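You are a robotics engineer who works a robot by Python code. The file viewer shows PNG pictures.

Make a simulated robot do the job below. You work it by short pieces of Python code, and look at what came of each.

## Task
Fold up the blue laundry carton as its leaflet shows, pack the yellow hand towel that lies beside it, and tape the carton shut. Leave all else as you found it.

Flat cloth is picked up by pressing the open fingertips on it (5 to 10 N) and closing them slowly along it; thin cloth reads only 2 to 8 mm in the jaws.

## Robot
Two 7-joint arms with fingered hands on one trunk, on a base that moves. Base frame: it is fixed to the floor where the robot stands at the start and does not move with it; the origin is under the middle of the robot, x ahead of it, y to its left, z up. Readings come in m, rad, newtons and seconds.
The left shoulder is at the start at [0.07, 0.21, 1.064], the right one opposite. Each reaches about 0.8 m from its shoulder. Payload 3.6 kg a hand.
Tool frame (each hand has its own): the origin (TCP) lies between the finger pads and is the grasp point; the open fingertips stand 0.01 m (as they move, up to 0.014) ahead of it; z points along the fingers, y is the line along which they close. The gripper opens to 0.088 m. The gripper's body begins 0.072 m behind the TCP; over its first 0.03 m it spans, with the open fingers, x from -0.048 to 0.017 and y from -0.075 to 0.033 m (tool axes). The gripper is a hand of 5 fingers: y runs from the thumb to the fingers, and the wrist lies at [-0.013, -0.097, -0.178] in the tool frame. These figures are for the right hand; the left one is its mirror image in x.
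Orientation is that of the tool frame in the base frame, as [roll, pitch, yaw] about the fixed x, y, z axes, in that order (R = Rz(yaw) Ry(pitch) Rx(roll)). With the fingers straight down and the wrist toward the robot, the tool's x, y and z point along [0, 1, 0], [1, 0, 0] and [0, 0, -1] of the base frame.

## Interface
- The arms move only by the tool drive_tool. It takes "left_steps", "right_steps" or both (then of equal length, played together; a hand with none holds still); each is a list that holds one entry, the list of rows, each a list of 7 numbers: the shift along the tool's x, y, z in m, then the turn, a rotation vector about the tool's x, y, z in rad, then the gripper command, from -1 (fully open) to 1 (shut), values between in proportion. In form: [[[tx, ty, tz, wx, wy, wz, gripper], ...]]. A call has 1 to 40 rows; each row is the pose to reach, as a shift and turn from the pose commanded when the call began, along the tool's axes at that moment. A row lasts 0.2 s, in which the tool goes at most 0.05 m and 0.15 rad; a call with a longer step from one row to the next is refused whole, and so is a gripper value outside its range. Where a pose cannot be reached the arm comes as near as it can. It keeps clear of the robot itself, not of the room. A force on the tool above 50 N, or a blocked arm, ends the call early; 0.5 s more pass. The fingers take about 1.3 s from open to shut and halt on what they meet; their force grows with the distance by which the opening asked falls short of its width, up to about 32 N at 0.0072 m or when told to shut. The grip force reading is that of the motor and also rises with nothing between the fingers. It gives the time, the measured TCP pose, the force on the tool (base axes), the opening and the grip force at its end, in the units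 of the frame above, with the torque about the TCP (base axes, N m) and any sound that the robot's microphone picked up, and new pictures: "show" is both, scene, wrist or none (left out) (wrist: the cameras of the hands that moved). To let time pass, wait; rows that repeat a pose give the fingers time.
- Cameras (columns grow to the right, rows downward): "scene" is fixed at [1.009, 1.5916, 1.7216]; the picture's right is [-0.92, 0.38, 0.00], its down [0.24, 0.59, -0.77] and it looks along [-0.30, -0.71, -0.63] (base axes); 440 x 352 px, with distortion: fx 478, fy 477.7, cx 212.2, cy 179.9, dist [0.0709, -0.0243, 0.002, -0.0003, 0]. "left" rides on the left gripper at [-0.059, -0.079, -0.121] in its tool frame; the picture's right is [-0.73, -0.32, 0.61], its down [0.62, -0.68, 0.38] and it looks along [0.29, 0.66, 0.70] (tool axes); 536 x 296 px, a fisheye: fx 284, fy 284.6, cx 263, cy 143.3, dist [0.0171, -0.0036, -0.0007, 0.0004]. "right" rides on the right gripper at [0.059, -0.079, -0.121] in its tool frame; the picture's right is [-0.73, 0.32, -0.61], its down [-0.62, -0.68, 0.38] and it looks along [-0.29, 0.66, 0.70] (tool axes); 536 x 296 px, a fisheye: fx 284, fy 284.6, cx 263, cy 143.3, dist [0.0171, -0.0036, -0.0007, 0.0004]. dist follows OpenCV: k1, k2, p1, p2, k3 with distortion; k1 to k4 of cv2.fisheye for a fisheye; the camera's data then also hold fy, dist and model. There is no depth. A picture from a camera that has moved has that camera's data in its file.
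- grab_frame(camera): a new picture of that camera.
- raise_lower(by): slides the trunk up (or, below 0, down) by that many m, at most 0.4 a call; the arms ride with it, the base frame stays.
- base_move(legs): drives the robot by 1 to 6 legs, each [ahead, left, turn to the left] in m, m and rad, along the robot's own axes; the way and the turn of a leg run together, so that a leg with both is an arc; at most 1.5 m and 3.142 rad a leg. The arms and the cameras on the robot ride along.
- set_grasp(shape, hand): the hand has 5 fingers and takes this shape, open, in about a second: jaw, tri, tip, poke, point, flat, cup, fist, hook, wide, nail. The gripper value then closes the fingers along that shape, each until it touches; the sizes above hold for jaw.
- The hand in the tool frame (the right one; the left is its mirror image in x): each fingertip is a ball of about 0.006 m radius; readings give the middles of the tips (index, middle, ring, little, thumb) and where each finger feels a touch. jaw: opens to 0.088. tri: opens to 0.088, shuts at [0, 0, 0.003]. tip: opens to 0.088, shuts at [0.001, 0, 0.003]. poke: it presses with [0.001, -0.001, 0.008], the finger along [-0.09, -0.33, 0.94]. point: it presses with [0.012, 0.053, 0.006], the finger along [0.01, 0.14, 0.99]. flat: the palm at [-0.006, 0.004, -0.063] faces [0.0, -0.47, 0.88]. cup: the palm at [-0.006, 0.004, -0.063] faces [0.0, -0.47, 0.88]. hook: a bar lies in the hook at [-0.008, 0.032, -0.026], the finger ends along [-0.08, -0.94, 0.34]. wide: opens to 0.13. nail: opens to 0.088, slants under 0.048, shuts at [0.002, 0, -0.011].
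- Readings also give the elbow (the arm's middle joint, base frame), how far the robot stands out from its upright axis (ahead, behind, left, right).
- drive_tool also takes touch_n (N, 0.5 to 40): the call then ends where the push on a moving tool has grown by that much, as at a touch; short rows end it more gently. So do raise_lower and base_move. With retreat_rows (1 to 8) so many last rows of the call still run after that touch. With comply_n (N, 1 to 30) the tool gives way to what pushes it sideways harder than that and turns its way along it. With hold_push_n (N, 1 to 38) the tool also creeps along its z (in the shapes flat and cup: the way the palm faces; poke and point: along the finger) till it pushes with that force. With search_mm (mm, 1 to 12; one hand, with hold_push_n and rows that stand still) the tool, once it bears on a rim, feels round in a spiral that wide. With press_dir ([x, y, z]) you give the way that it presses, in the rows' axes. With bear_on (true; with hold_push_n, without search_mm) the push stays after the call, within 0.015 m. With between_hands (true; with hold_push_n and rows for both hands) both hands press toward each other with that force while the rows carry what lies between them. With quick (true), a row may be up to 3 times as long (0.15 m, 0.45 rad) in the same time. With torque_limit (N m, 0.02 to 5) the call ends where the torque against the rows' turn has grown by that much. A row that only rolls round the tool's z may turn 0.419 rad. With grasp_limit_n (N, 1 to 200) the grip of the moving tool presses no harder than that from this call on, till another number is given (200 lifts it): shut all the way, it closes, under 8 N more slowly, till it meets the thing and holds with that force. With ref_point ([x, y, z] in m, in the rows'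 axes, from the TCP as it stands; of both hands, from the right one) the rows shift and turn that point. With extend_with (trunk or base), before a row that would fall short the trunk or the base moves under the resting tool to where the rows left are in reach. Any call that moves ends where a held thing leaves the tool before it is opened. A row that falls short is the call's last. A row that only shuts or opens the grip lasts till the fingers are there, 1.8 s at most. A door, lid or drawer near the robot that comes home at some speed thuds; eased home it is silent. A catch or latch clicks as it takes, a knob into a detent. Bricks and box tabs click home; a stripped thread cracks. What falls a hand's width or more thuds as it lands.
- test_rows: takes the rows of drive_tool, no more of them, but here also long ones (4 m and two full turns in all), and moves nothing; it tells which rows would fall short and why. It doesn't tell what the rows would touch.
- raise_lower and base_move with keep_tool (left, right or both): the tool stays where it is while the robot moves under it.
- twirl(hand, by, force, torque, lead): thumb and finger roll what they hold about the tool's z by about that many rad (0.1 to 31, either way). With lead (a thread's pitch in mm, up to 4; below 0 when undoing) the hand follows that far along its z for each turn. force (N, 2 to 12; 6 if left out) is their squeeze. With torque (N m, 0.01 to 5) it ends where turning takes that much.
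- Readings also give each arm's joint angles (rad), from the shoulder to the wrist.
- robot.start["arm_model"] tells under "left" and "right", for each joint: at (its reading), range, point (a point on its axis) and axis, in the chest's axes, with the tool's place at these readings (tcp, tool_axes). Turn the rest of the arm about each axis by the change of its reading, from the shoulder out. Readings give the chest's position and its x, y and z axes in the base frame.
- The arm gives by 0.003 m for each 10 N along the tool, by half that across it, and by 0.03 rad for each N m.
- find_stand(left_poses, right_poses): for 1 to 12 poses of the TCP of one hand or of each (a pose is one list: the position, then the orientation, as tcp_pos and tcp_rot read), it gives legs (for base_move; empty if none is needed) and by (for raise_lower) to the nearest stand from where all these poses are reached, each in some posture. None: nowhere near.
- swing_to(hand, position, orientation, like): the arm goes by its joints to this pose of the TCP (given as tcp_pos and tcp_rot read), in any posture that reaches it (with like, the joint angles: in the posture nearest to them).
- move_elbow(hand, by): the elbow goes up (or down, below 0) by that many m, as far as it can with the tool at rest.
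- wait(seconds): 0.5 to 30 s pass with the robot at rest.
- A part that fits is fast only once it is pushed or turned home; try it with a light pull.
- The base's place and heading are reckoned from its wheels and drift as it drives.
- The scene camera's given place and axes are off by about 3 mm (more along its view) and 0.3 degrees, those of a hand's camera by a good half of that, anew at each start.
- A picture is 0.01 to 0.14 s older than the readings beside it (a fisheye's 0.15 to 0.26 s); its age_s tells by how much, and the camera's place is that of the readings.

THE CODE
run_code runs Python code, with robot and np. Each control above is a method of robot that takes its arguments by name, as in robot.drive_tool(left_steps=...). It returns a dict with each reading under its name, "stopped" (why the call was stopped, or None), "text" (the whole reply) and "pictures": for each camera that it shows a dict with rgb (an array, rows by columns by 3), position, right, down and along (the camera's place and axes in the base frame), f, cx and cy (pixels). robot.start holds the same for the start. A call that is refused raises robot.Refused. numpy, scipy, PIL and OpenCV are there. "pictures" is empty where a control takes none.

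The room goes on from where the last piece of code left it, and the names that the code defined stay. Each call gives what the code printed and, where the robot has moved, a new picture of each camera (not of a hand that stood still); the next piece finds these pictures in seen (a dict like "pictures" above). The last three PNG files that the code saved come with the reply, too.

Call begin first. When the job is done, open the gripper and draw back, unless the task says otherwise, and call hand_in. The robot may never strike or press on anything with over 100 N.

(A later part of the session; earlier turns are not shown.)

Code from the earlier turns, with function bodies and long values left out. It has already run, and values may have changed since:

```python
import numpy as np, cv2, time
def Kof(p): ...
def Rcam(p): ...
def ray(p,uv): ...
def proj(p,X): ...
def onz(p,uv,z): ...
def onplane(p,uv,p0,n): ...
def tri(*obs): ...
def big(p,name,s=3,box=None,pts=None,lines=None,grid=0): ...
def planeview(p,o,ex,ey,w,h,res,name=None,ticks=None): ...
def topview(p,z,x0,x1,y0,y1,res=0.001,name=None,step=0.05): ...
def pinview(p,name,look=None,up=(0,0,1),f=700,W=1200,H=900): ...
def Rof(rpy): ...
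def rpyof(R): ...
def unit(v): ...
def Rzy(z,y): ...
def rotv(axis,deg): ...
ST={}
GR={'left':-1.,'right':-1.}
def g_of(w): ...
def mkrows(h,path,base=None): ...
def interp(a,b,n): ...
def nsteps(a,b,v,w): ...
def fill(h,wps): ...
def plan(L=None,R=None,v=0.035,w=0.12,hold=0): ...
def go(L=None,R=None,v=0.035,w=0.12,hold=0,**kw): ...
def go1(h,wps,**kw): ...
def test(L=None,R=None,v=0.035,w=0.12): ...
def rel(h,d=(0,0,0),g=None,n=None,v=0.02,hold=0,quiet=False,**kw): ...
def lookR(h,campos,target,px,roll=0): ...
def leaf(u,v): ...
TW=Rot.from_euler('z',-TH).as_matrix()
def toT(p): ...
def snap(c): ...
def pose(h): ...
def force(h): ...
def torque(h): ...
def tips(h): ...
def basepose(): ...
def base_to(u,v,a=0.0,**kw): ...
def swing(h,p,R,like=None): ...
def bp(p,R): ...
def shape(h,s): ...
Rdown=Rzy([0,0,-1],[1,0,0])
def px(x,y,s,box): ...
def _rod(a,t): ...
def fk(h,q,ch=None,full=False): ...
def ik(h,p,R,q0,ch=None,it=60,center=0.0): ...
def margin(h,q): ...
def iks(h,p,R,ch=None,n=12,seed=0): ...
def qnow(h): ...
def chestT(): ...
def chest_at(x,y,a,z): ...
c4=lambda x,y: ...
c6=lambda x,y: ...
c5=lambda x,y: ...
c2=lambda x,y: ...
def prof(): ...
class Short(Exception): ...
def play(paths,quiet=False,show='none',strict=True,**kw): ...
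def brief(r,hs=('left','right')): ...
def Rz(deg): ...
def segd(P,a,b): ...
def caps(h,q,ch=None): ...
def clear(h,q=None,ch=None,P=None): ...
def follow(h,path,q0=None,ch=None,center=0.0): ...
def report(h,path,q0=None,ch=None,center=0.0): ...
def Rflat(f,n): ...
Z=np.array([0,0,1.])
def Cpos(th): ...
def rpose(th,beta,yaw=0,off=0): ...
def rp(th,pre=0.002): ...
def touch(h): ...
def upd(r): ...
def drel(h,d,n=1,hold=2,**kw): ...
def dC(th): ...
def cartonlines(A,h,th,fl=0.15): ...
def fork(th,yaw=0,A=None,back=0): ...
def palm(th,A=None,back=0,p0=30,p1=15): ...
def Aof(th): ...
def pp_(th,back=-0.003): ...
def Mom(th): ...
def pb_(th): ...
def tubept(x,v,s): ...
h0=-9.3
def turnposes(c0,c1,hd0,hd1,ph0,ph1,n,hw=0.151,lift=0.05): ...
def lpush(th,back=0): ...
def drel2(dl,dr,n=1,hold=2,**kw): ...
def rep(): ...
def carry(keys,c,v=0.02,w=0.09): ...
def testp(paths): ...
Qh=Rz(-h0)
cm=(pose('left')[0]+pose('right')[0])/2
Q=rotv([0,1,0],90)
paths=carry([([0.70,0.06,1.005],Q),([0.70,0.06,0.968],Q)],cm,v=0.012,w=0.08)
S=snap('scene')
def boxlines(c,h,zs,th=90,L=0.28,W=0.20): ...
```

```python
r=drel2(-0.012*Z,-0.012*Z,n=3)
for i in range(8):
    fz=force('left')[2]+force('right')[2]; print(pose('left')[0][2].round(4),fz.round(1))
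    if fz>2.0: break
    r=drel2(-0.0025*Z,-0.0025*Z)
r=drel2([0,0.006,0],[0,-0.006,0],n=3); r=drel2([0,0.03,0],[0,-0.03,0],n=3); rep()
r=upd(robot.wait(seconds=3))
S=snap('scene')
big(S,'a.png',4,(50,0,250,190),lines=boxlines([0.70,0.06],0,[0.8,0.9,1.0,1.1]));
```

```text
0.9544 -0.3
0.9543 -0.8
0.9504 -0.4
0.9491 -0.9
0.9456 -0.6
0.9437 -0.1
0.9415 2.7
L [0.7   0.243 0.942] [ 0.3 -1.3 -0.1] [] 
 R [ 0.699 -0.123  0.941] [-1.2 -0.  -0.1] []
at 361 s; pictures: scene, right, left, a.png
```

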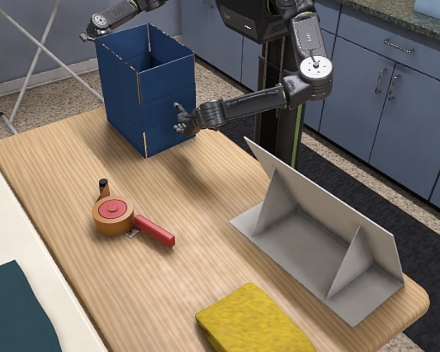

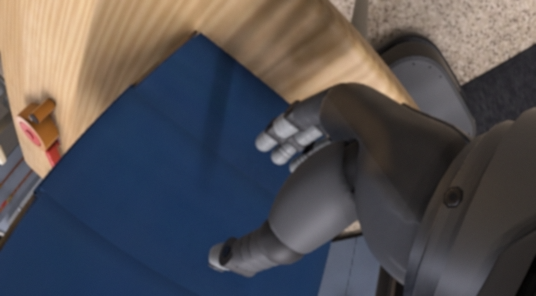

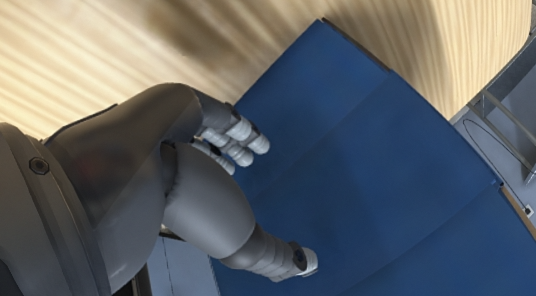

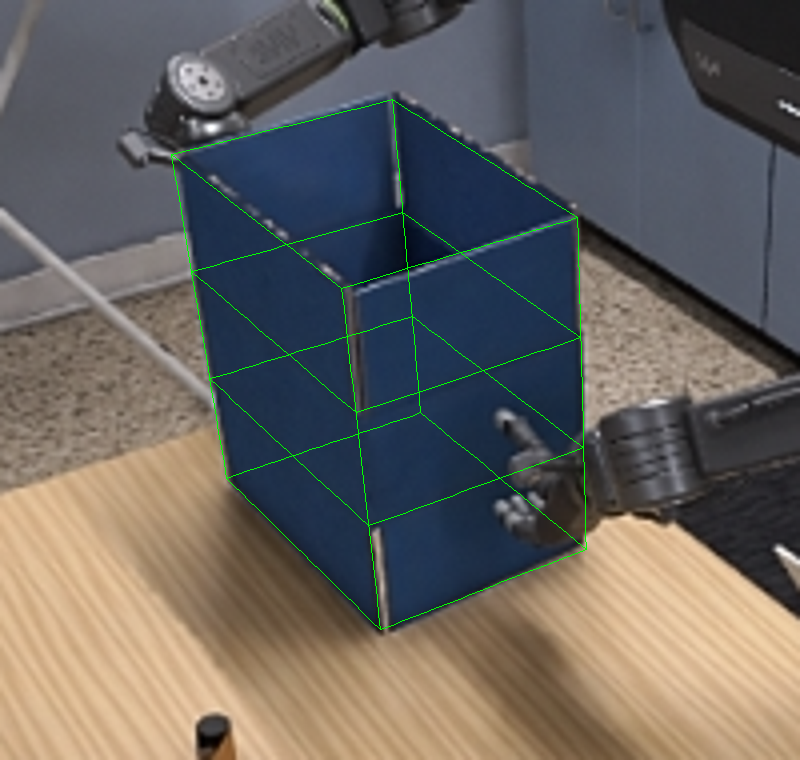

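```python
BC=np.array([0.70,0.06,0.0])
def Rin(h,yaw=75,tilt=20):
    s=1 if h=='left' else -1
    return rotv([1,0,0],-s*tilt)@Rz(-s*yaw)@Rdown
def sflap(h,ph,zh,rad=0.075,off=0.011,R=None,bc=None,hd=0):
    s=1 if h=='left' else -1; t=np.radians(ph); bc=BC if bc is None else bc
    R=Rin(h) if R is None else R
    u=np.array([0,-s*np.sin(t),np.cos(t)]); n=np.array([0,s*np.cos(t),np.sin(t)])
    p=np.array([0,s*0.14,zh])+rad*u+off*n-R@np.array([s*0.008,0.004,0.002])
    return bc+Rz(hd)@p,Rz(hd)@R,0.8
b=basepose()
print(Rin('left').T)
for zc in (1.2,1.28,1.36):
  for xb in (0.18,0.24):
    ch=chest_at(xb,b[1],0,zc); print(zc,xb,end=' ')
    report('left',[sflap('left',0,1.0,off=0.05)]+[sflap('left',p,1.0) for p in range(0,141,10)],q0=np.array([0.8,0.9,-1,1.5,1.9,-1,-0.8]),ch=ch,center=0.3)
```

```text
[[ 0.9659  0.2432 -0.0885]
 [ 0.2588 -0.9077  0.3304]
 [ 0.     -0.342  -0.9397]]
1.2 0.18 left maxerr 0.000 0.000 minmargin 0.27 leaf 0.169 qend [ 0.9   0.79 -1.    1.69  1.81 -0.91 -0.74]
1.2 0.24 left maxerr 0.000 0.000 minmargin 0.33 leaf 0.163 qend [ 0.81  0.93 -1.    1.95  1.73 -0.83 -0.61]
1.28 0.18 left maxerr 0.000 0.000 minmargin 0.33 leaf 0.175 qend [ 0.72  0.7  -0.94  1.55  1.76 -0.9  -0.93]
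1.28 0.24 left maxerr 0.000 0.000 minmargin 0.41 leaf 0.172 qend [ 0.6   0.83 -0.93  1.81  1.68 -0.8  -0.8 ]
1.36 0.18 left maxerr 0.000 0.000 minmargin 0.37 leaf 0.179 qend [ 0.59  0.57 -0.86  1.33  1.74 -0.91 -1.16]
1.36 0.24 left maxerr 0.000 0.000 minmargin 0.46 leaf 0.178 qend [ 0.44  0.7  -0.85  1.6   1.66 -0.82 -1.04]
at 361 s; pictures: none, as the robot has not moved
```

```python
r=upd(robot.raise_lower(by=0.07))
def both(f): return dict(L=f('left'),R=f('right'))
sg={'left':1,'right':-1}
W=both(lambda h:[(BC+[0,sg[h]*0.23,1.06],pose(h)[1],0.8),(BC+[0,sg[h]*0.23,1.10],Rin(h,20,50)),sflap(h,0,1.0,off=0.05)])
if testp(plan(**W)):
    r=go(**W)
    r=go(**both(lambda h:[sflap(h,p,1.0) for p in range(0,61,10)]),v=0.006,hold=2); rep()
big(snap('scene'),'a.png',4,(50,0,250,190),lines=boxlines([0.70,0.06],0,[0.8,1.0]));
```

```text
29 rows: every row is in reach
t=368.6
  L p=[0.6902 0.2516 1.0776] y=[ 0.26 -0.91  0.33] z=[-0.   -0.34 -0.94] F=[-0.5  0.5  0.3] w=0.0087 gf=0.1 q=[ 0.9  1.1 -0.8  1.8  2.  -1.1 -0.9]
  R p=[ 0.69   -0.1317  1.0767] y=[0.26 0.91 0.33] z=[-0.    0.34 -0.94] F=[-0.9 -0.4  0.2] w=0.0095 gf=0.1 q=[ 0.8  1.  -0.7  1.8  2.  -1.2 -0.8]
t=374.7
  L p=[0.6918 0.1419 1.0508] y=[ 0.26 -0.91  0.33] z=[ 0.01 -0.35 -0.94] F=[0.3 2.5 3.8] w=0.0090 gf=0.0 q=[ 0.9  0.9 -1.   1.8  1.8 -0.9 -0.6]
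  R p=[ 0.693  -0.0237  1.05  ] y=[0.26 0.91 0.33] z=[ 0.    0.34 -0.94] F=[ 0.9 -2.4  2.7] w=0.0091 gf=0.2 q=[ 0.8  0.8 -0.8  1.8  1.7 -1.  -0.6]
  left_mean force: [-1.31, 3.2, 2.83]
  left_touch: [[-0.0075, 0.0108, 0.0102], [0.0064, 0.01, 0.0103], -, -, -]
  right_mean force: [1.07, -3.12, 2.49]
  right_touch: [[0.0092, 0.0129, 0.0099], -, -, -, -]
L [0.692 0.142 1.051] [0.3 2.5 3.8] [[0.687, 0.127, 1.045], [0.701, 0.131, 1.044]] 
 R [ 0.693 -0.024  1.05 ] [ 0.9 -2.4  2.7] [[0.687, -0.006, 1.046]]
at 375 s; pictures: scene, right, left, a.png
```

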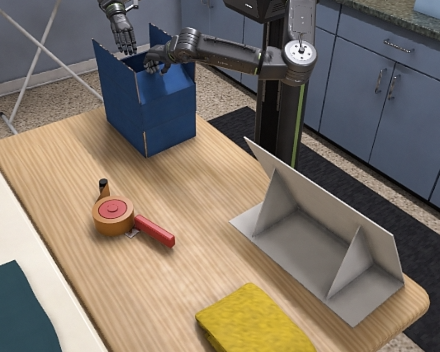

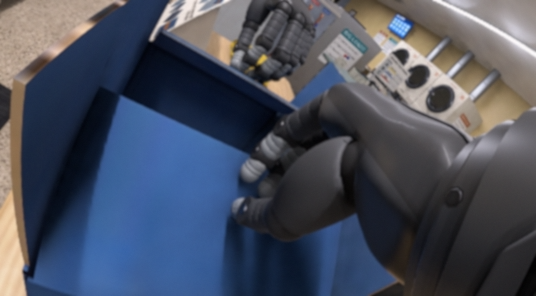

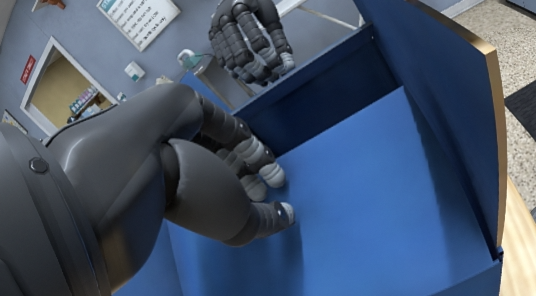

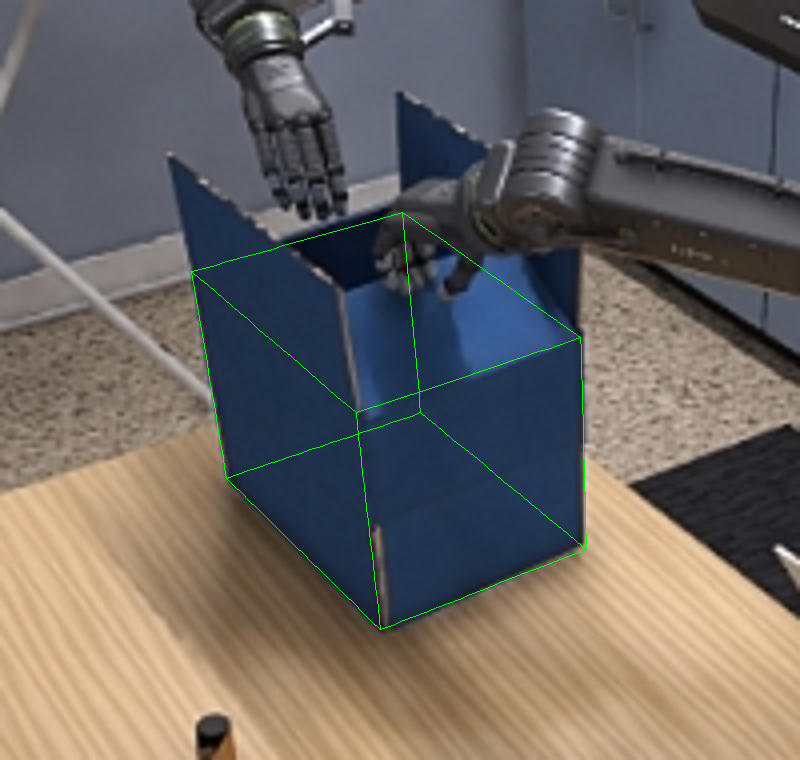

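```python
def flapM(h,ph,rad=0.08):
    F=TW@np.array(ST[h+'_mean force']); t=np.radians(ph); n=np.array([0,sg[h]*np.cos(t),np.sin(t)]); return round(float(F@n)*rad,2)
r=upd(robot.wait(seconds=2)); print(60,flapM('left',60),flapM('right',60))
cur=60
for ph in (80,95,110,130):
    r=play({h:[sflap(h,p,1.0) for p in np.linspace(cur,ph,6)[1:]]+[sflap(h,ph,1.0)]*3 for h in sg},quiet=True,touch_n=9); cur=ph
    r=upd(robot.wait(seconds=1)); print(ph,flapM('left',ph),flapM('right',ph)); rep()
    if r['stopped']: break
big(snap('scene'),'a.png',4,(50,0,250,190),lines=boxlines([0.70,0.06],0,[0.8,1.0]));
```

```text
60 0.31 0.23
80 0.56 0.59
L [0.691 0.132 1.027] [-2.5  4.5  6.2] [[0.685, 0.141, 1.014]] 
 R [ 0.692 -0.011  1.026] [ 2.3 -3.1  5.5] [[0.684, -0.018, 1.013]] 
95 0.29 0.22
L [0.693 0.125 1.004] [ 0.5 -0.   3.3] [[0.687, 0.132, 0.991]] 
 R [ 0.69  -0.006  1.005] [-2.4  0.   2.6] [[0.684, -0.015, 0.992]] 
110 0.23 0.19
L [0.69  0.128 0.986] [ 1.  -0.4  3.8] [[0.686, 0.136, 0.972]] 
 R [ 0.692 -0.008  0.986] [ 0.2 -0.6  2.9] [[0.691, -0.017, 0.973]] 
130 0.48 0.36
L [0.691 0.137 0.962] [-0.9 -3.1  5.5] [[0.685, 0.165, 0.964]] 
 R [ 0.689 -0.018  0.961] [0.2 2.7 3.6] [[0.689, -0.033, 0.952]]
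at 389 s; pictures: scene, right, left, a.png
```

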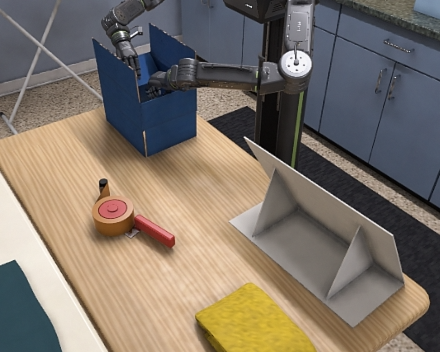

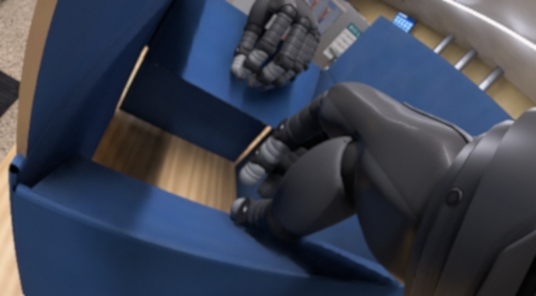

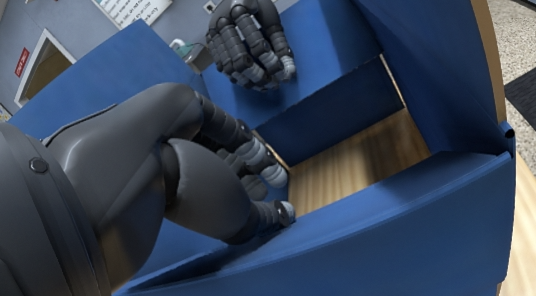

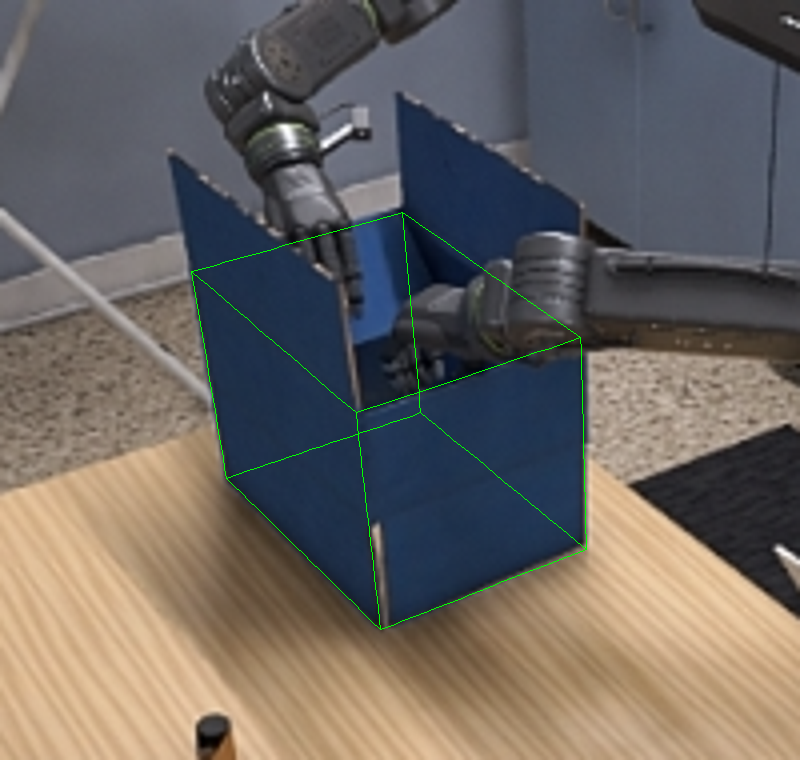

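```python
r=upd(robot.wait(seconds=4)); print(130,flapM('left',130),flapM('right',130))
for ph in (115,105,95,85,75,65,55):
    r=play({h:[sflap(h,p,1.0) for p in np.linspace(cur,ph,4)[1:]]+[sflap(h,ph,1.0)]*2 for h in sg},quiet=True); cur=ph
    r=upd(robot.wait(seconds=1.5)); print(ph,flapM('left',ph),flapM('right',ph),[t for t in touch('left') if t],[t for t in touch('right') if t])
    if not any(touch('left')) and not any(touch('right')): break
r=go(**both(lambda h:[(pose(h)[0]+[0,sg[h]*0.02,0.10],None)]))
r=upd(robot.wait(seconds=5))
big(snap('scene'),'a.png',4,(50,0,250,190),lines=boxlines([0.70,0.06],0,[0.8,1.0]));
```

```text
130 0.45 0.3
115 0.14 0.11 [[0.688, 0.142, 0.966]] [[0.693, -0.02, 0.966]]
105 0.02 0.02 [[0.688, 0.136, 0.979]] []
95 -0.01 -0.01 [] []
t=404.2
  L p=[0.6908 0.1473 1.1047] y=[ 0.26 -0.91  0.32] z=[-0.   -0.34 -0.94] F=[-0.1  0.1  0.3] w=0.0086 gf=0.0 q=[ 1.   0.9 -0.9  1.9  1.8 -1.  -0.5]
  R p=[ 0.6893 -0.0253  1.1056] y=[0.25 0.91 0.33] z=[ 0.    0.34 -0.94] F=[-0.2  0.2  0. ] w=0.0090 gf=0.0 q=[ 0.9  0.8 -0.8  1.9  1.7 -1.1 -0.5]
at 409 s; pictures: scene, right, left, a.png
```

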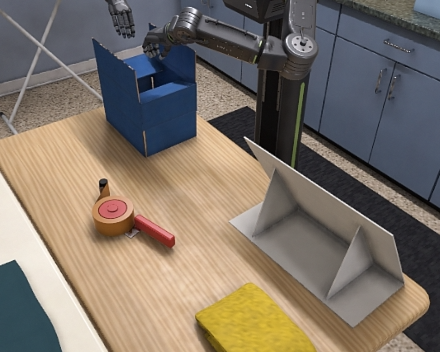

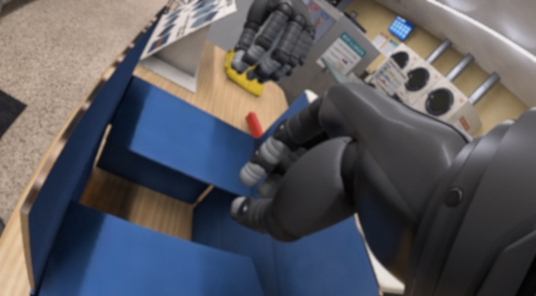

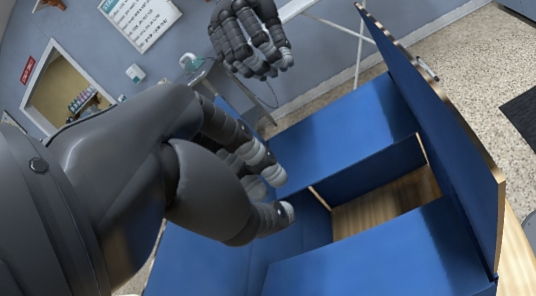

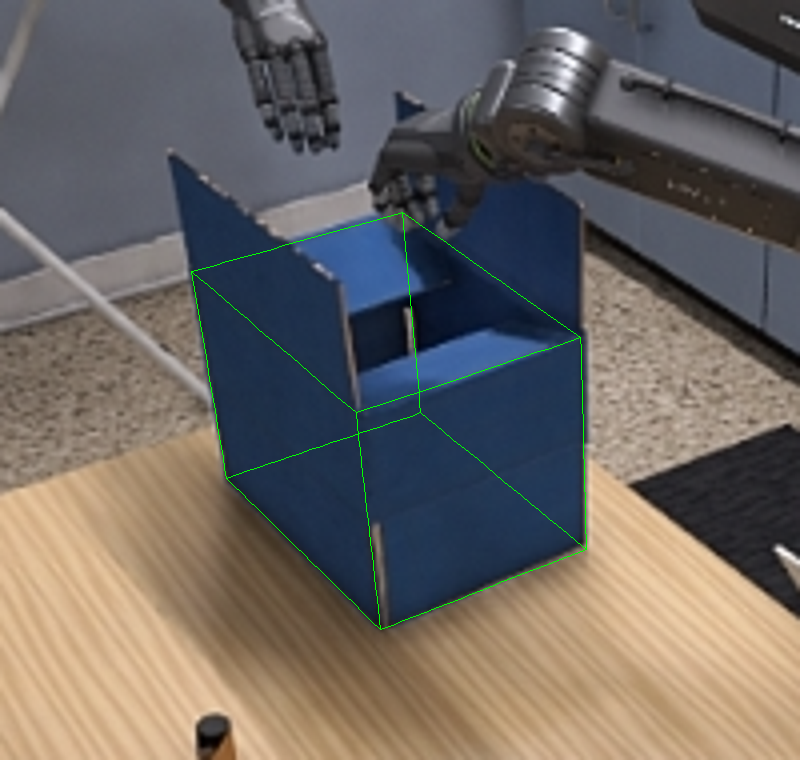

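```python
def flaplines(c,hd,zh,angs,L=0.28,W=0.20):
    """angs: dict of left,right,near,far fold angles (0 = upright)"""
    out=[]; Q=Rz(hd); o=np.array([c[0],c[1],zh])
    for k,ph in angs.items():
        n,half,d={'left':([0,1,0],W/2,L/2),'right':([0,-1,0],W/2,L/2),'near':([-1,0,0],L/2,W/2),'far':([1,0,0],L/2,W/2)}[k]
        n=Q@np.array(n,float); t=np.cross(Z,n); u=np.cos(np.radians(ph))*Z-np.sin(np.radians(ph))*n
        a=o+d*n+(half-0.003)*t; b=o+d*n-(half-0.003)*t
        out+=[(a,b),(a,a+0.1*u),(b,b+0.1*u),(a+0.1*u,b+0.1*u)]
    return out
c=snap('left'); d=snap('right')
LN_=flaplines(BC,0,1.0,dict(left=105,right=105,near=0,far=0))
big(c,'a.png',3,lines=LN_,grid=10); big(d,'b.png',3,lines=LN_,grid=10);
```

```text
at 409 s; pictures: a.png, b.png
```

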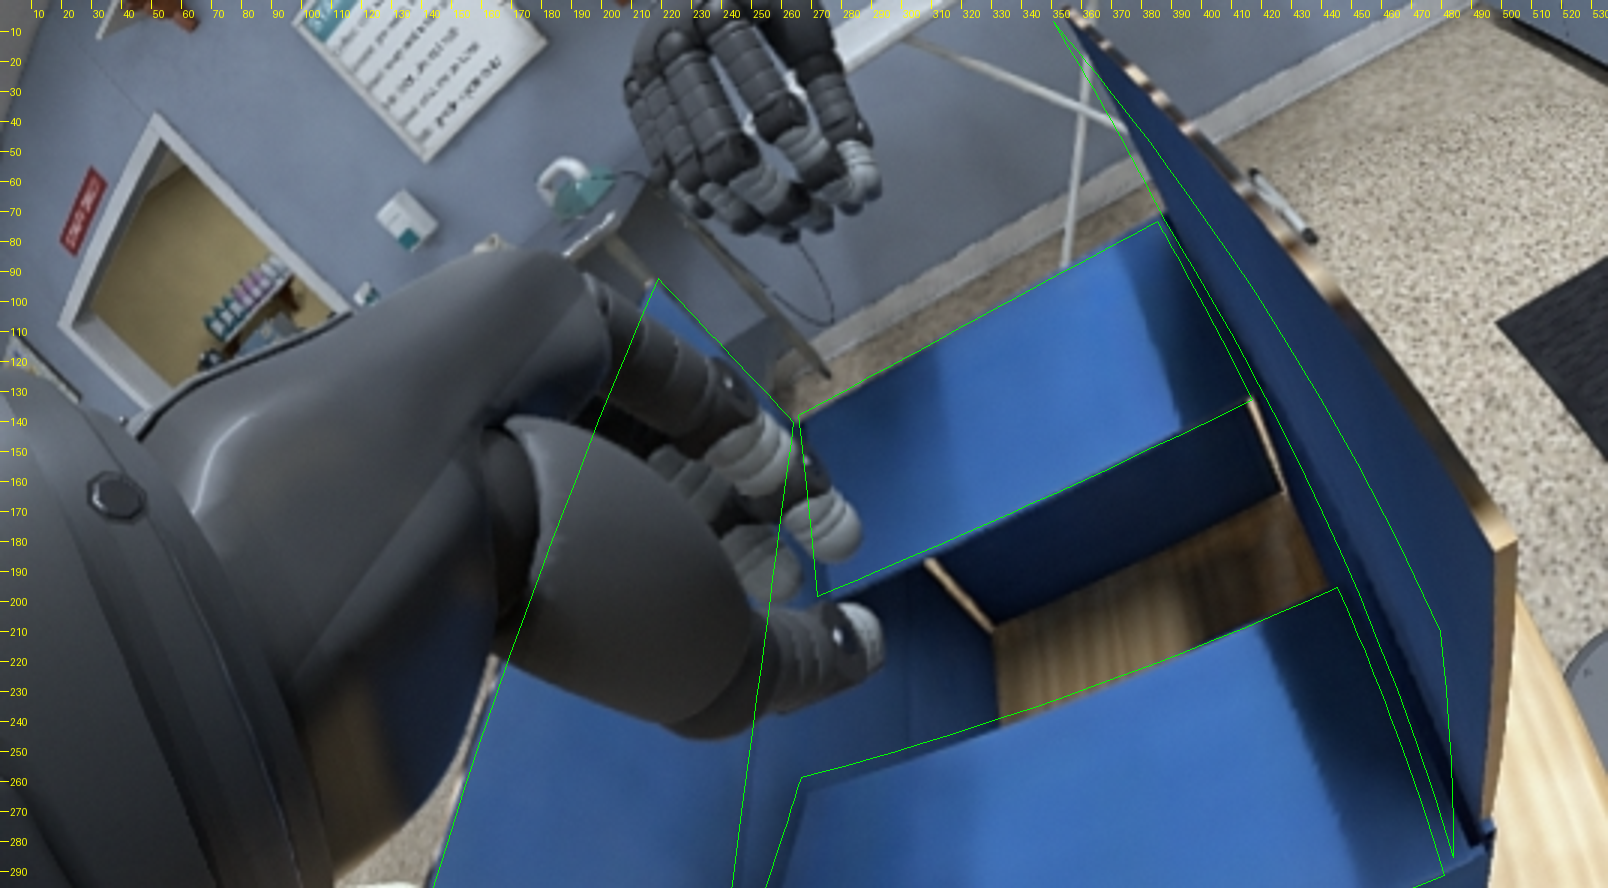

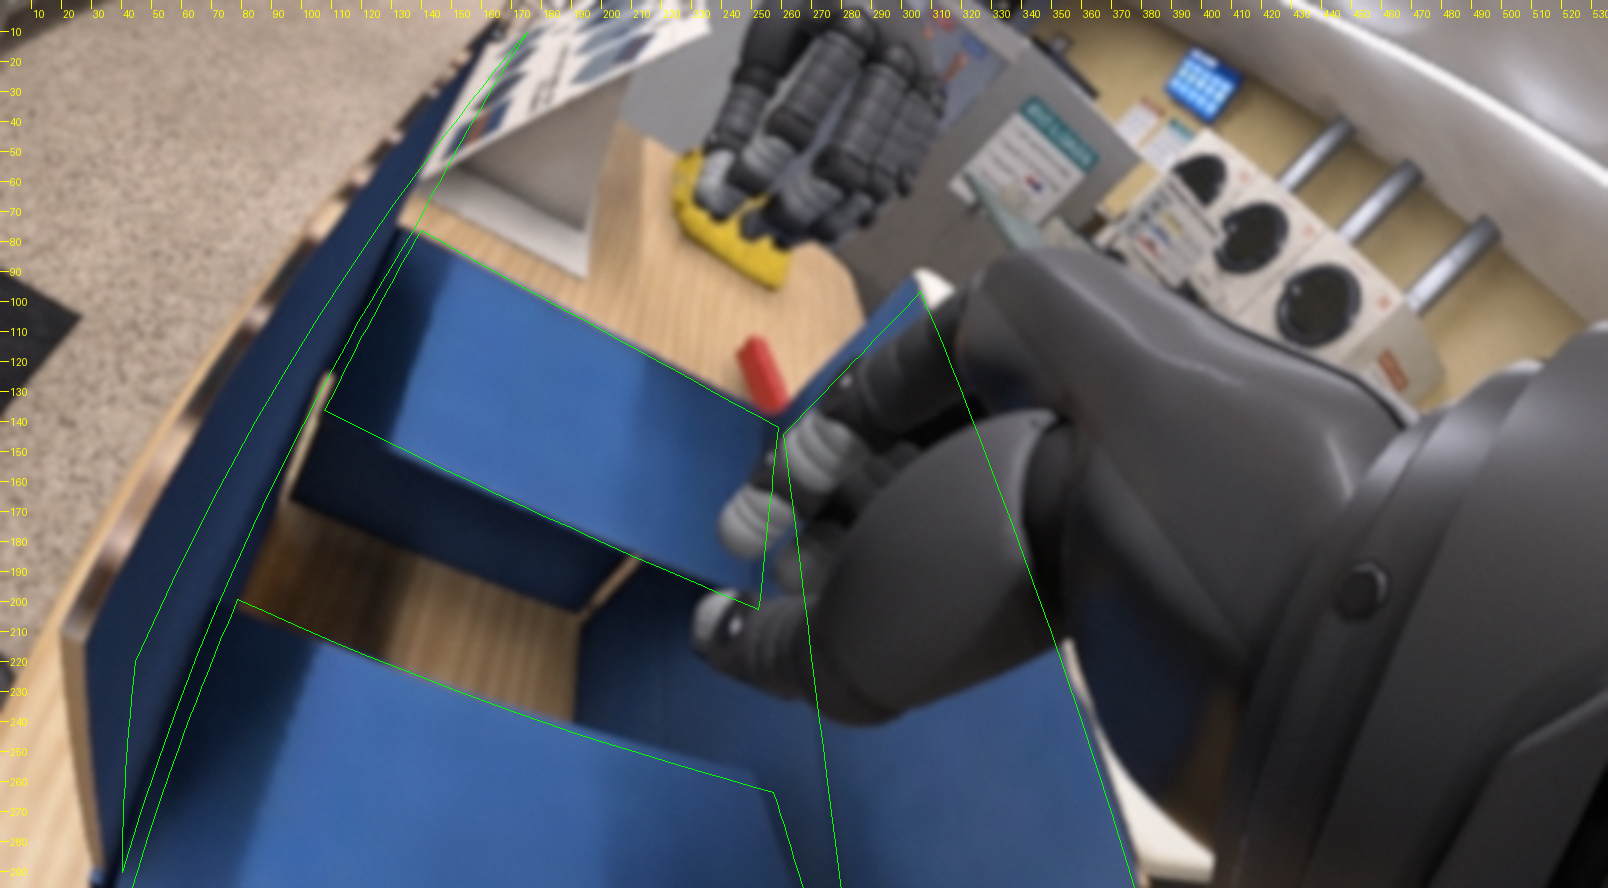

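```python
BC=np.array([0.698,0.06,0.0])
def handpts(h):
    s=1 if h=='right' else -1
    return np.array(ST[h+'_fingertips'])
def lflap(h,side,ph,zh,R,rad=0.075,yoff=0.0,gap=0.0,bc=None,hd=0,g=0.8):
    s=1 if side=='far' else -1; t=np.radians(ph); bc=BC if bc is None else bc
    u=np.array([-s*np.sin(t),0,np.cos(t)]); n=np.array([s*np.cos(t),0,np.sin(t)])
    T=handpts(h)@R.T; cen=T[:3].mean(0)
    p=np.array([s*0.10,yoff,zh])+rad*u-cen; p=p-n*((p-np.array([s*0.10,0,zh]))@n)
    p=p+n*(0.0085+gap-(T@n).min())
    return bc+Rz(hd)@p,Rz(hd)@R,g
RLf=Rin('left',80,20); RRf=rotv([0,1,0],-15)@Rin('right',80,20)
print(RRf.T)
r=base_to(0.22,0.06,keep_tool='both')
WL=[(pose('left')[0]+[0,0,0.05],None),(lflap('left','far',0,1.0,RLf,yoff=0.015,gap=0.025)[0]+0.075*Z,RLf),lflap('left','far',0,1.0,RLf,yoff=0.015,gap=0.02)]
WR=[(pose('right')[0]+[0,0,0.05],None),(lflap('right','near',0,1.0,RRf,yoff=-0.015,gap=0.025)[0]+0.075*Z,RRf),lflap('right','near',0,1.0,RRf,yoff=-0.015,gap=0.02)]
print(WL[-1][0],WR[-1][0])
def lf(ph,gap=0): return dict(left=lflap('left','far',ph,1.0,RLf,yoff=0.015,gap=gap),right=lflap('right','near',ph,1.0,RRf,yoff=-0.015,gap=gap))
testp(plan(L=WL+[lf(p)['left'] for p in (0,30,60,90)],R=WR+[lf(p)['right'] for p in (0,30,60,90)]))
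print(lf(90)['left'][0],lf(90)['right'][0])
```

```text
[[-0.9666  0.1632 -0.1975]
 [ 0.0806  0.9254  0.3703]
 [ 0.2432  0.342  -0.9077]]
t=411.1
  L p=[0.6906 0.147  1.1045] y=[ 0.26 -0.91  0.33] z=[-0.   -0.34 -0.94] F=[-0.9  0.7  0.6] w=0.0086 gf=0.1 q=[ 1.   0.9 -0.9  2.   1.8 -1.  -0.5]
  R p=[ 0.6913 -0.0274  1.1051] y=[0.25 0.91 0.33] z=[ 0.    0.34 -0.94] F=[ 0.4 -0.7 -0.3] w=0.0090 gf=0.1 q=[ 0.9  0.9 -0.8  2.   1.7 -1.1 -0.5]
base [0.2208 0.0571 0.003 ]
[0.8313 0.084  1.0741] [0.5354 0.0364 1.0716]
17 rows: right hand would fall short: row 6, 7, 8, 9, 10, 11 (row 6: joint 4 at its end (1 is at the shoulder); short by 0.004 m and 0.0 rad; another posture of the arm reaches the last pose; with extend_with the robot looks for a place from which the rows are in reach)
left fingertips at the last pose, as now bent (base frame): [[0.675, 0.229, 1.014], [0.69, 0.234, 1.014], [0.702, 0.241, 1.016], [0.713, 0.246, 1.025], [0.673, 0.25, 1.008]]
right fingertips at the last pose, as now bent (base frame): [[0.632, 0.194, 1.014], [0.646, 0.194, 1.018], [0.658, 0.195, 1.023], [0.669, 0.194, 1.036], [0.639, 0.174, 1.009]]
[0.713  0.084  1.0139] [0.6628 0.0364 1.0142]
at 411 s; pictures: scene
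```

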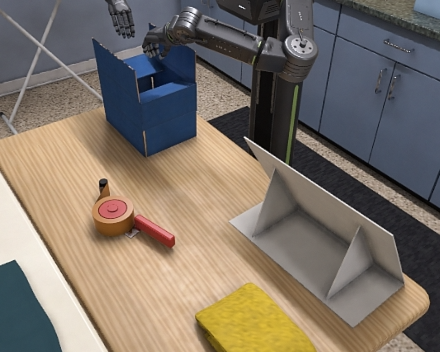

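```python
r=base_to(0.185,0.057,keep_tool='both')
def lf(ph,gap=0): return dict(left=lflap('left','far',ph,1.0,RLf,yoff=0.02,gap=gap),right=lflap('right','near',ph,1.0,RRf,yoff=-0.02,gap=gap))
WL=[(pose('left')[0]+[0,0,0.05],None),(lf(0,0.02)['left'][0]+0.075*Z,RLf),lf(0,0.015)['left']]
WR=[(pose('right')[0]+[0,0,0.05],None),(lf(0,0.02)['right'][0]+0.075*Z,RRf),lf(0,0.015)['right']]
if testp(plan(L=WL+[lf(p)['left'] for p in (0,30,60,90)],R=WR+[lf(p)['right'] for p in (0,30,60,90)])):
    r=go(L=WL,R=WR)
    r=go(L=[lf(p)['left'] for p in (0,10,20)],R=[lf(p)['right'] for p in (0,10,20)],v=0.005); rep()
    for dt in (1,3,6,10,10):
        r=upd(robot.wait(seconds=dt)); print(r['t'],(TW@np.array(r['left_mean force'])).round(2),(TW@np.array(r['right_mean force'])).round(2))
big(snap('scene'),'a.png',4,(50,0,250,190),lines=flaplines(BC,0,1.0,dict(near=20,far=20)));
```

```text
t=412.8
  L p=[0.6909 0.1473 1.1041] y=[ 0.26 -0.91  0.33] z=[-0.01 -0.34 -0.94] F=[ 0.2 -0.9  0.1] w=0.0086 gf=0.1 q=[ 1.   0.9 -0.9  1.9  1.8 -1.  -0.5]
  R p=[ 0.6899 -0.0282  1.1058] y=[0.25 0.91 0.33] z=[ 0.    0.34 -0.94] F=[ 0.4  0.  -0.2] w=0.0090 gf=0.1 q=[ 0.9  0.8 -0.8  1.9  1.7 -1.1 -0.5]
base [ 0.1814  0.055  -0.001 ]
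17 rows: every row is in reach
t=416.1
  L p=[0.8274 0.0877 1.0712] y=[ 0.17 -0.93  0.34] z=[-0.01 -0.34 -0.94] F=[-0.2  0.2  0.5] w=0.0085 gf=0.1 q=[ 1.2  0.4 -1.   1.   1.8 -1.2 -1. ]
  R p=[0.5397 0.0317 1.0721] y=[0.08 0.92 0.37] z=[ 0.24  0.35 -0.91] F=[-0.3  0.4 -0.2] w=0.0090 gf=0.1 q=[ 0.7  0.9 -0.9  2.5  1.1 -0.8 -0.1]
t=419.0
  L p=[0.7837 0.0892 1.0823] y=[ 0.17 -0.92  0.34] z=[ 0.01 -0.34 -0.94] F=[ 6.   0.9 -0.7] w=0.0090 gf=0.0 q=[ 1.1  0.5 -0.9  1.4  1.8 -1.1 -0.8]
  R p=[0.5891 0.0322 1.0747] y=[0.08 0.93 0.37] z=[ 0.25  0.34 -0.91] F=[-5.  -1.4 -0.3] w=0.0090 gf=0.0 q=[ 0.8  0.9 -0.9  2.4  1.2 -0.8 -0.3]
  left_touch: [[-0.008, 0.0091, 0.0088], -, -, -, -]
  right_touch: [-, -, -, [-0.0367, 0.0117, -0.005], -]
L [0.784 0.089 1.082] [ 6.   0.9 -0.7] [[0.777, 0.076, 1.078]] 
 R [0.589 0.032 1.075] [-5.  -1.4 -0.3] [[0.624, 0.035, 1.091]] 
420.0 [ 5.05  1.78 -0.54] [-4.78 -1.36  0.1 ]
423.0 [ 4.07  0.97 -0.32] [-4.23 -0.66  0.24]
429.0 [3.82 1.14 0.63] [-3.53 -0.85  0.27]
439.0 [3.31 1.07 0.84] [-2.91 -0.68  0.78]
449.0 [3.12 0.83 0.93] [-2.64 -0.34  1.34]
at 449 s; pictures: scene, right, left, a.png
```

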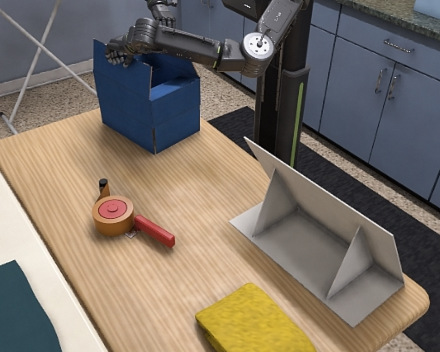

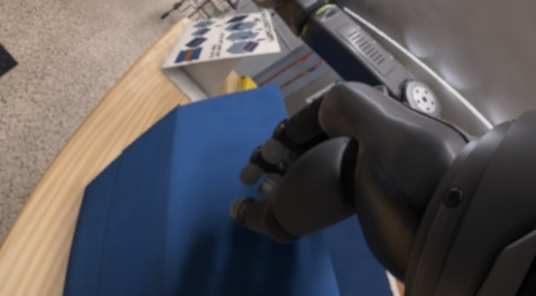

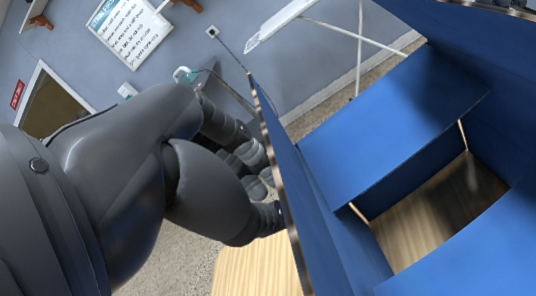

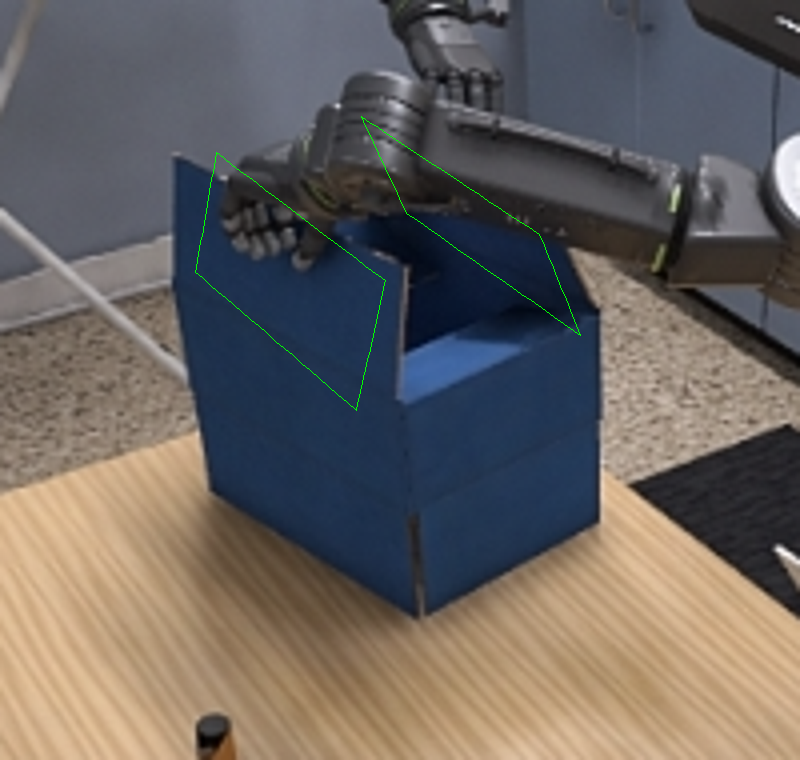

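```python
r=go(L=[lf(10)['left'],lf(0,0.02)['left'],(lf(0,0.03)['left'][0]+[-0.0,0.0,0.07],None),([0.70,0.26,1.2],None)],R=[lf(10)['right'],lf(0,0.02)['right'],(lf(0,0.03)['right'][0]+[0,0,0.07],None),([0.66,-0.14,1.2],None)],v=0.02)
r=upd(robot.wait(seconds=2))
S=snap('scene'); c=snap('left'); d=snap('right')
big(S,'a.png',5,(70,10,220,170),grid=10); big(c,'b.png',3,grid=10); big(d,'c.png',3,grid=10);
```

```text
t=450.9
  L p=[0.8348 0.0865 1.1095] y=[ 0.18 -0.93  0.33] z=[-0.   -0.34 -0.94] F=[-0.3  1.1  0.2] w=0.0094 gf=0.1 q=[ 1.3  0.4 -1.   1.   1.8 -1.2 -0.9]
  R p=[0.5401 0.0291 1.0932] y=[0.09 0.93 0.37] z=[ 0.23  0.34 -0.91] F=[ 0.5  0.2 -0.6] w=0.0089 gf=0.1 q=[ 0.7  1.  -0.9  2.6  1.1 -0.9 -0.1]
  right hand out of reach, approached as far as the arm can: row 6 (row 6: joint 4 at its end (1 is at the shoulder); short by 0.01 m and 0.0 rad)
Traceback (most recent call last):
  File "code75", line 2, in <module>
    r=go(L=[lf(10)['left'],lf(0,0.02)['left'],(lf(0,0.03)['left'][0]+[-0.0,0.0,0.07],None),([0.70,0.26,1.2],None)],R=[lf(10)['right'],lf(0,0.02)['right'],(lf(0,0.03)['right'][0]+[0,0,0.07],None),([0.66,-0.14,1.2],None)],v=0.02)
Short: fell short or stopped
at 451 s; pictures: scene, right, left
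```

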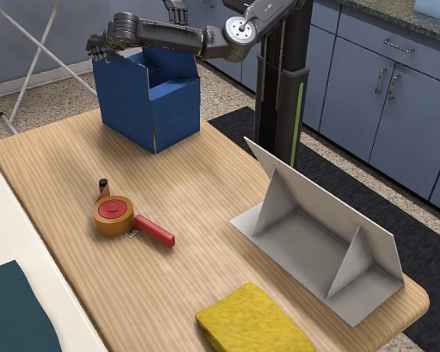

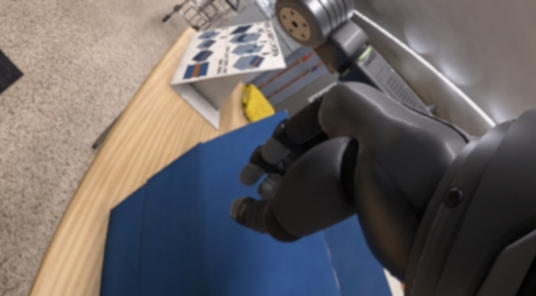

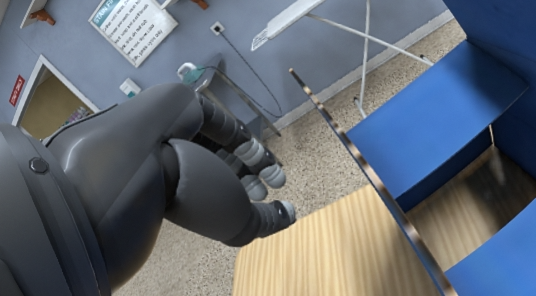

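```python
r=go(L=[(pose('left')[0]+[0,0,0.06],None),([0.70,0.24,1.2],None)],R=[([0.555,-0.06,1.16],None),([0.66,-0.12,1.2],Rin('right'))],v=0.02)
S=snap('scene'); c=snap('left'); d=snap('right')
big(S,'a.png',5,(70,10,220,170),grid=10); big(c,'b.png',3,grid=10); big(d,'c.png',3,grid=10);
```

```text
t=455.5
  L p=[0.6991 0.2403 1.1978] y=[ 0.18 -0.93  0.33] z=[-0.   -0.34 -0.94] F=[-0.3  0.3 -0.8] w=0.0094 gf=0.1 q=[ 1.3  1.1 -1.   1.7  2.2 -1.2 -0.8]
  R p=[ 0.6492 -0.1172  1.2055] y=[0.25 0.91 0.33] z=[ 0.01  0.34 -0.94] F=[-0.3 -0.8 -0.5] w=0.0089 gf=0.0 q=[ 1.   1.1 -0.7  2.   2.1 -1.2 -0.5]
at 456 s; pictures: scene, right, left, a.png, b.png, c.png
```

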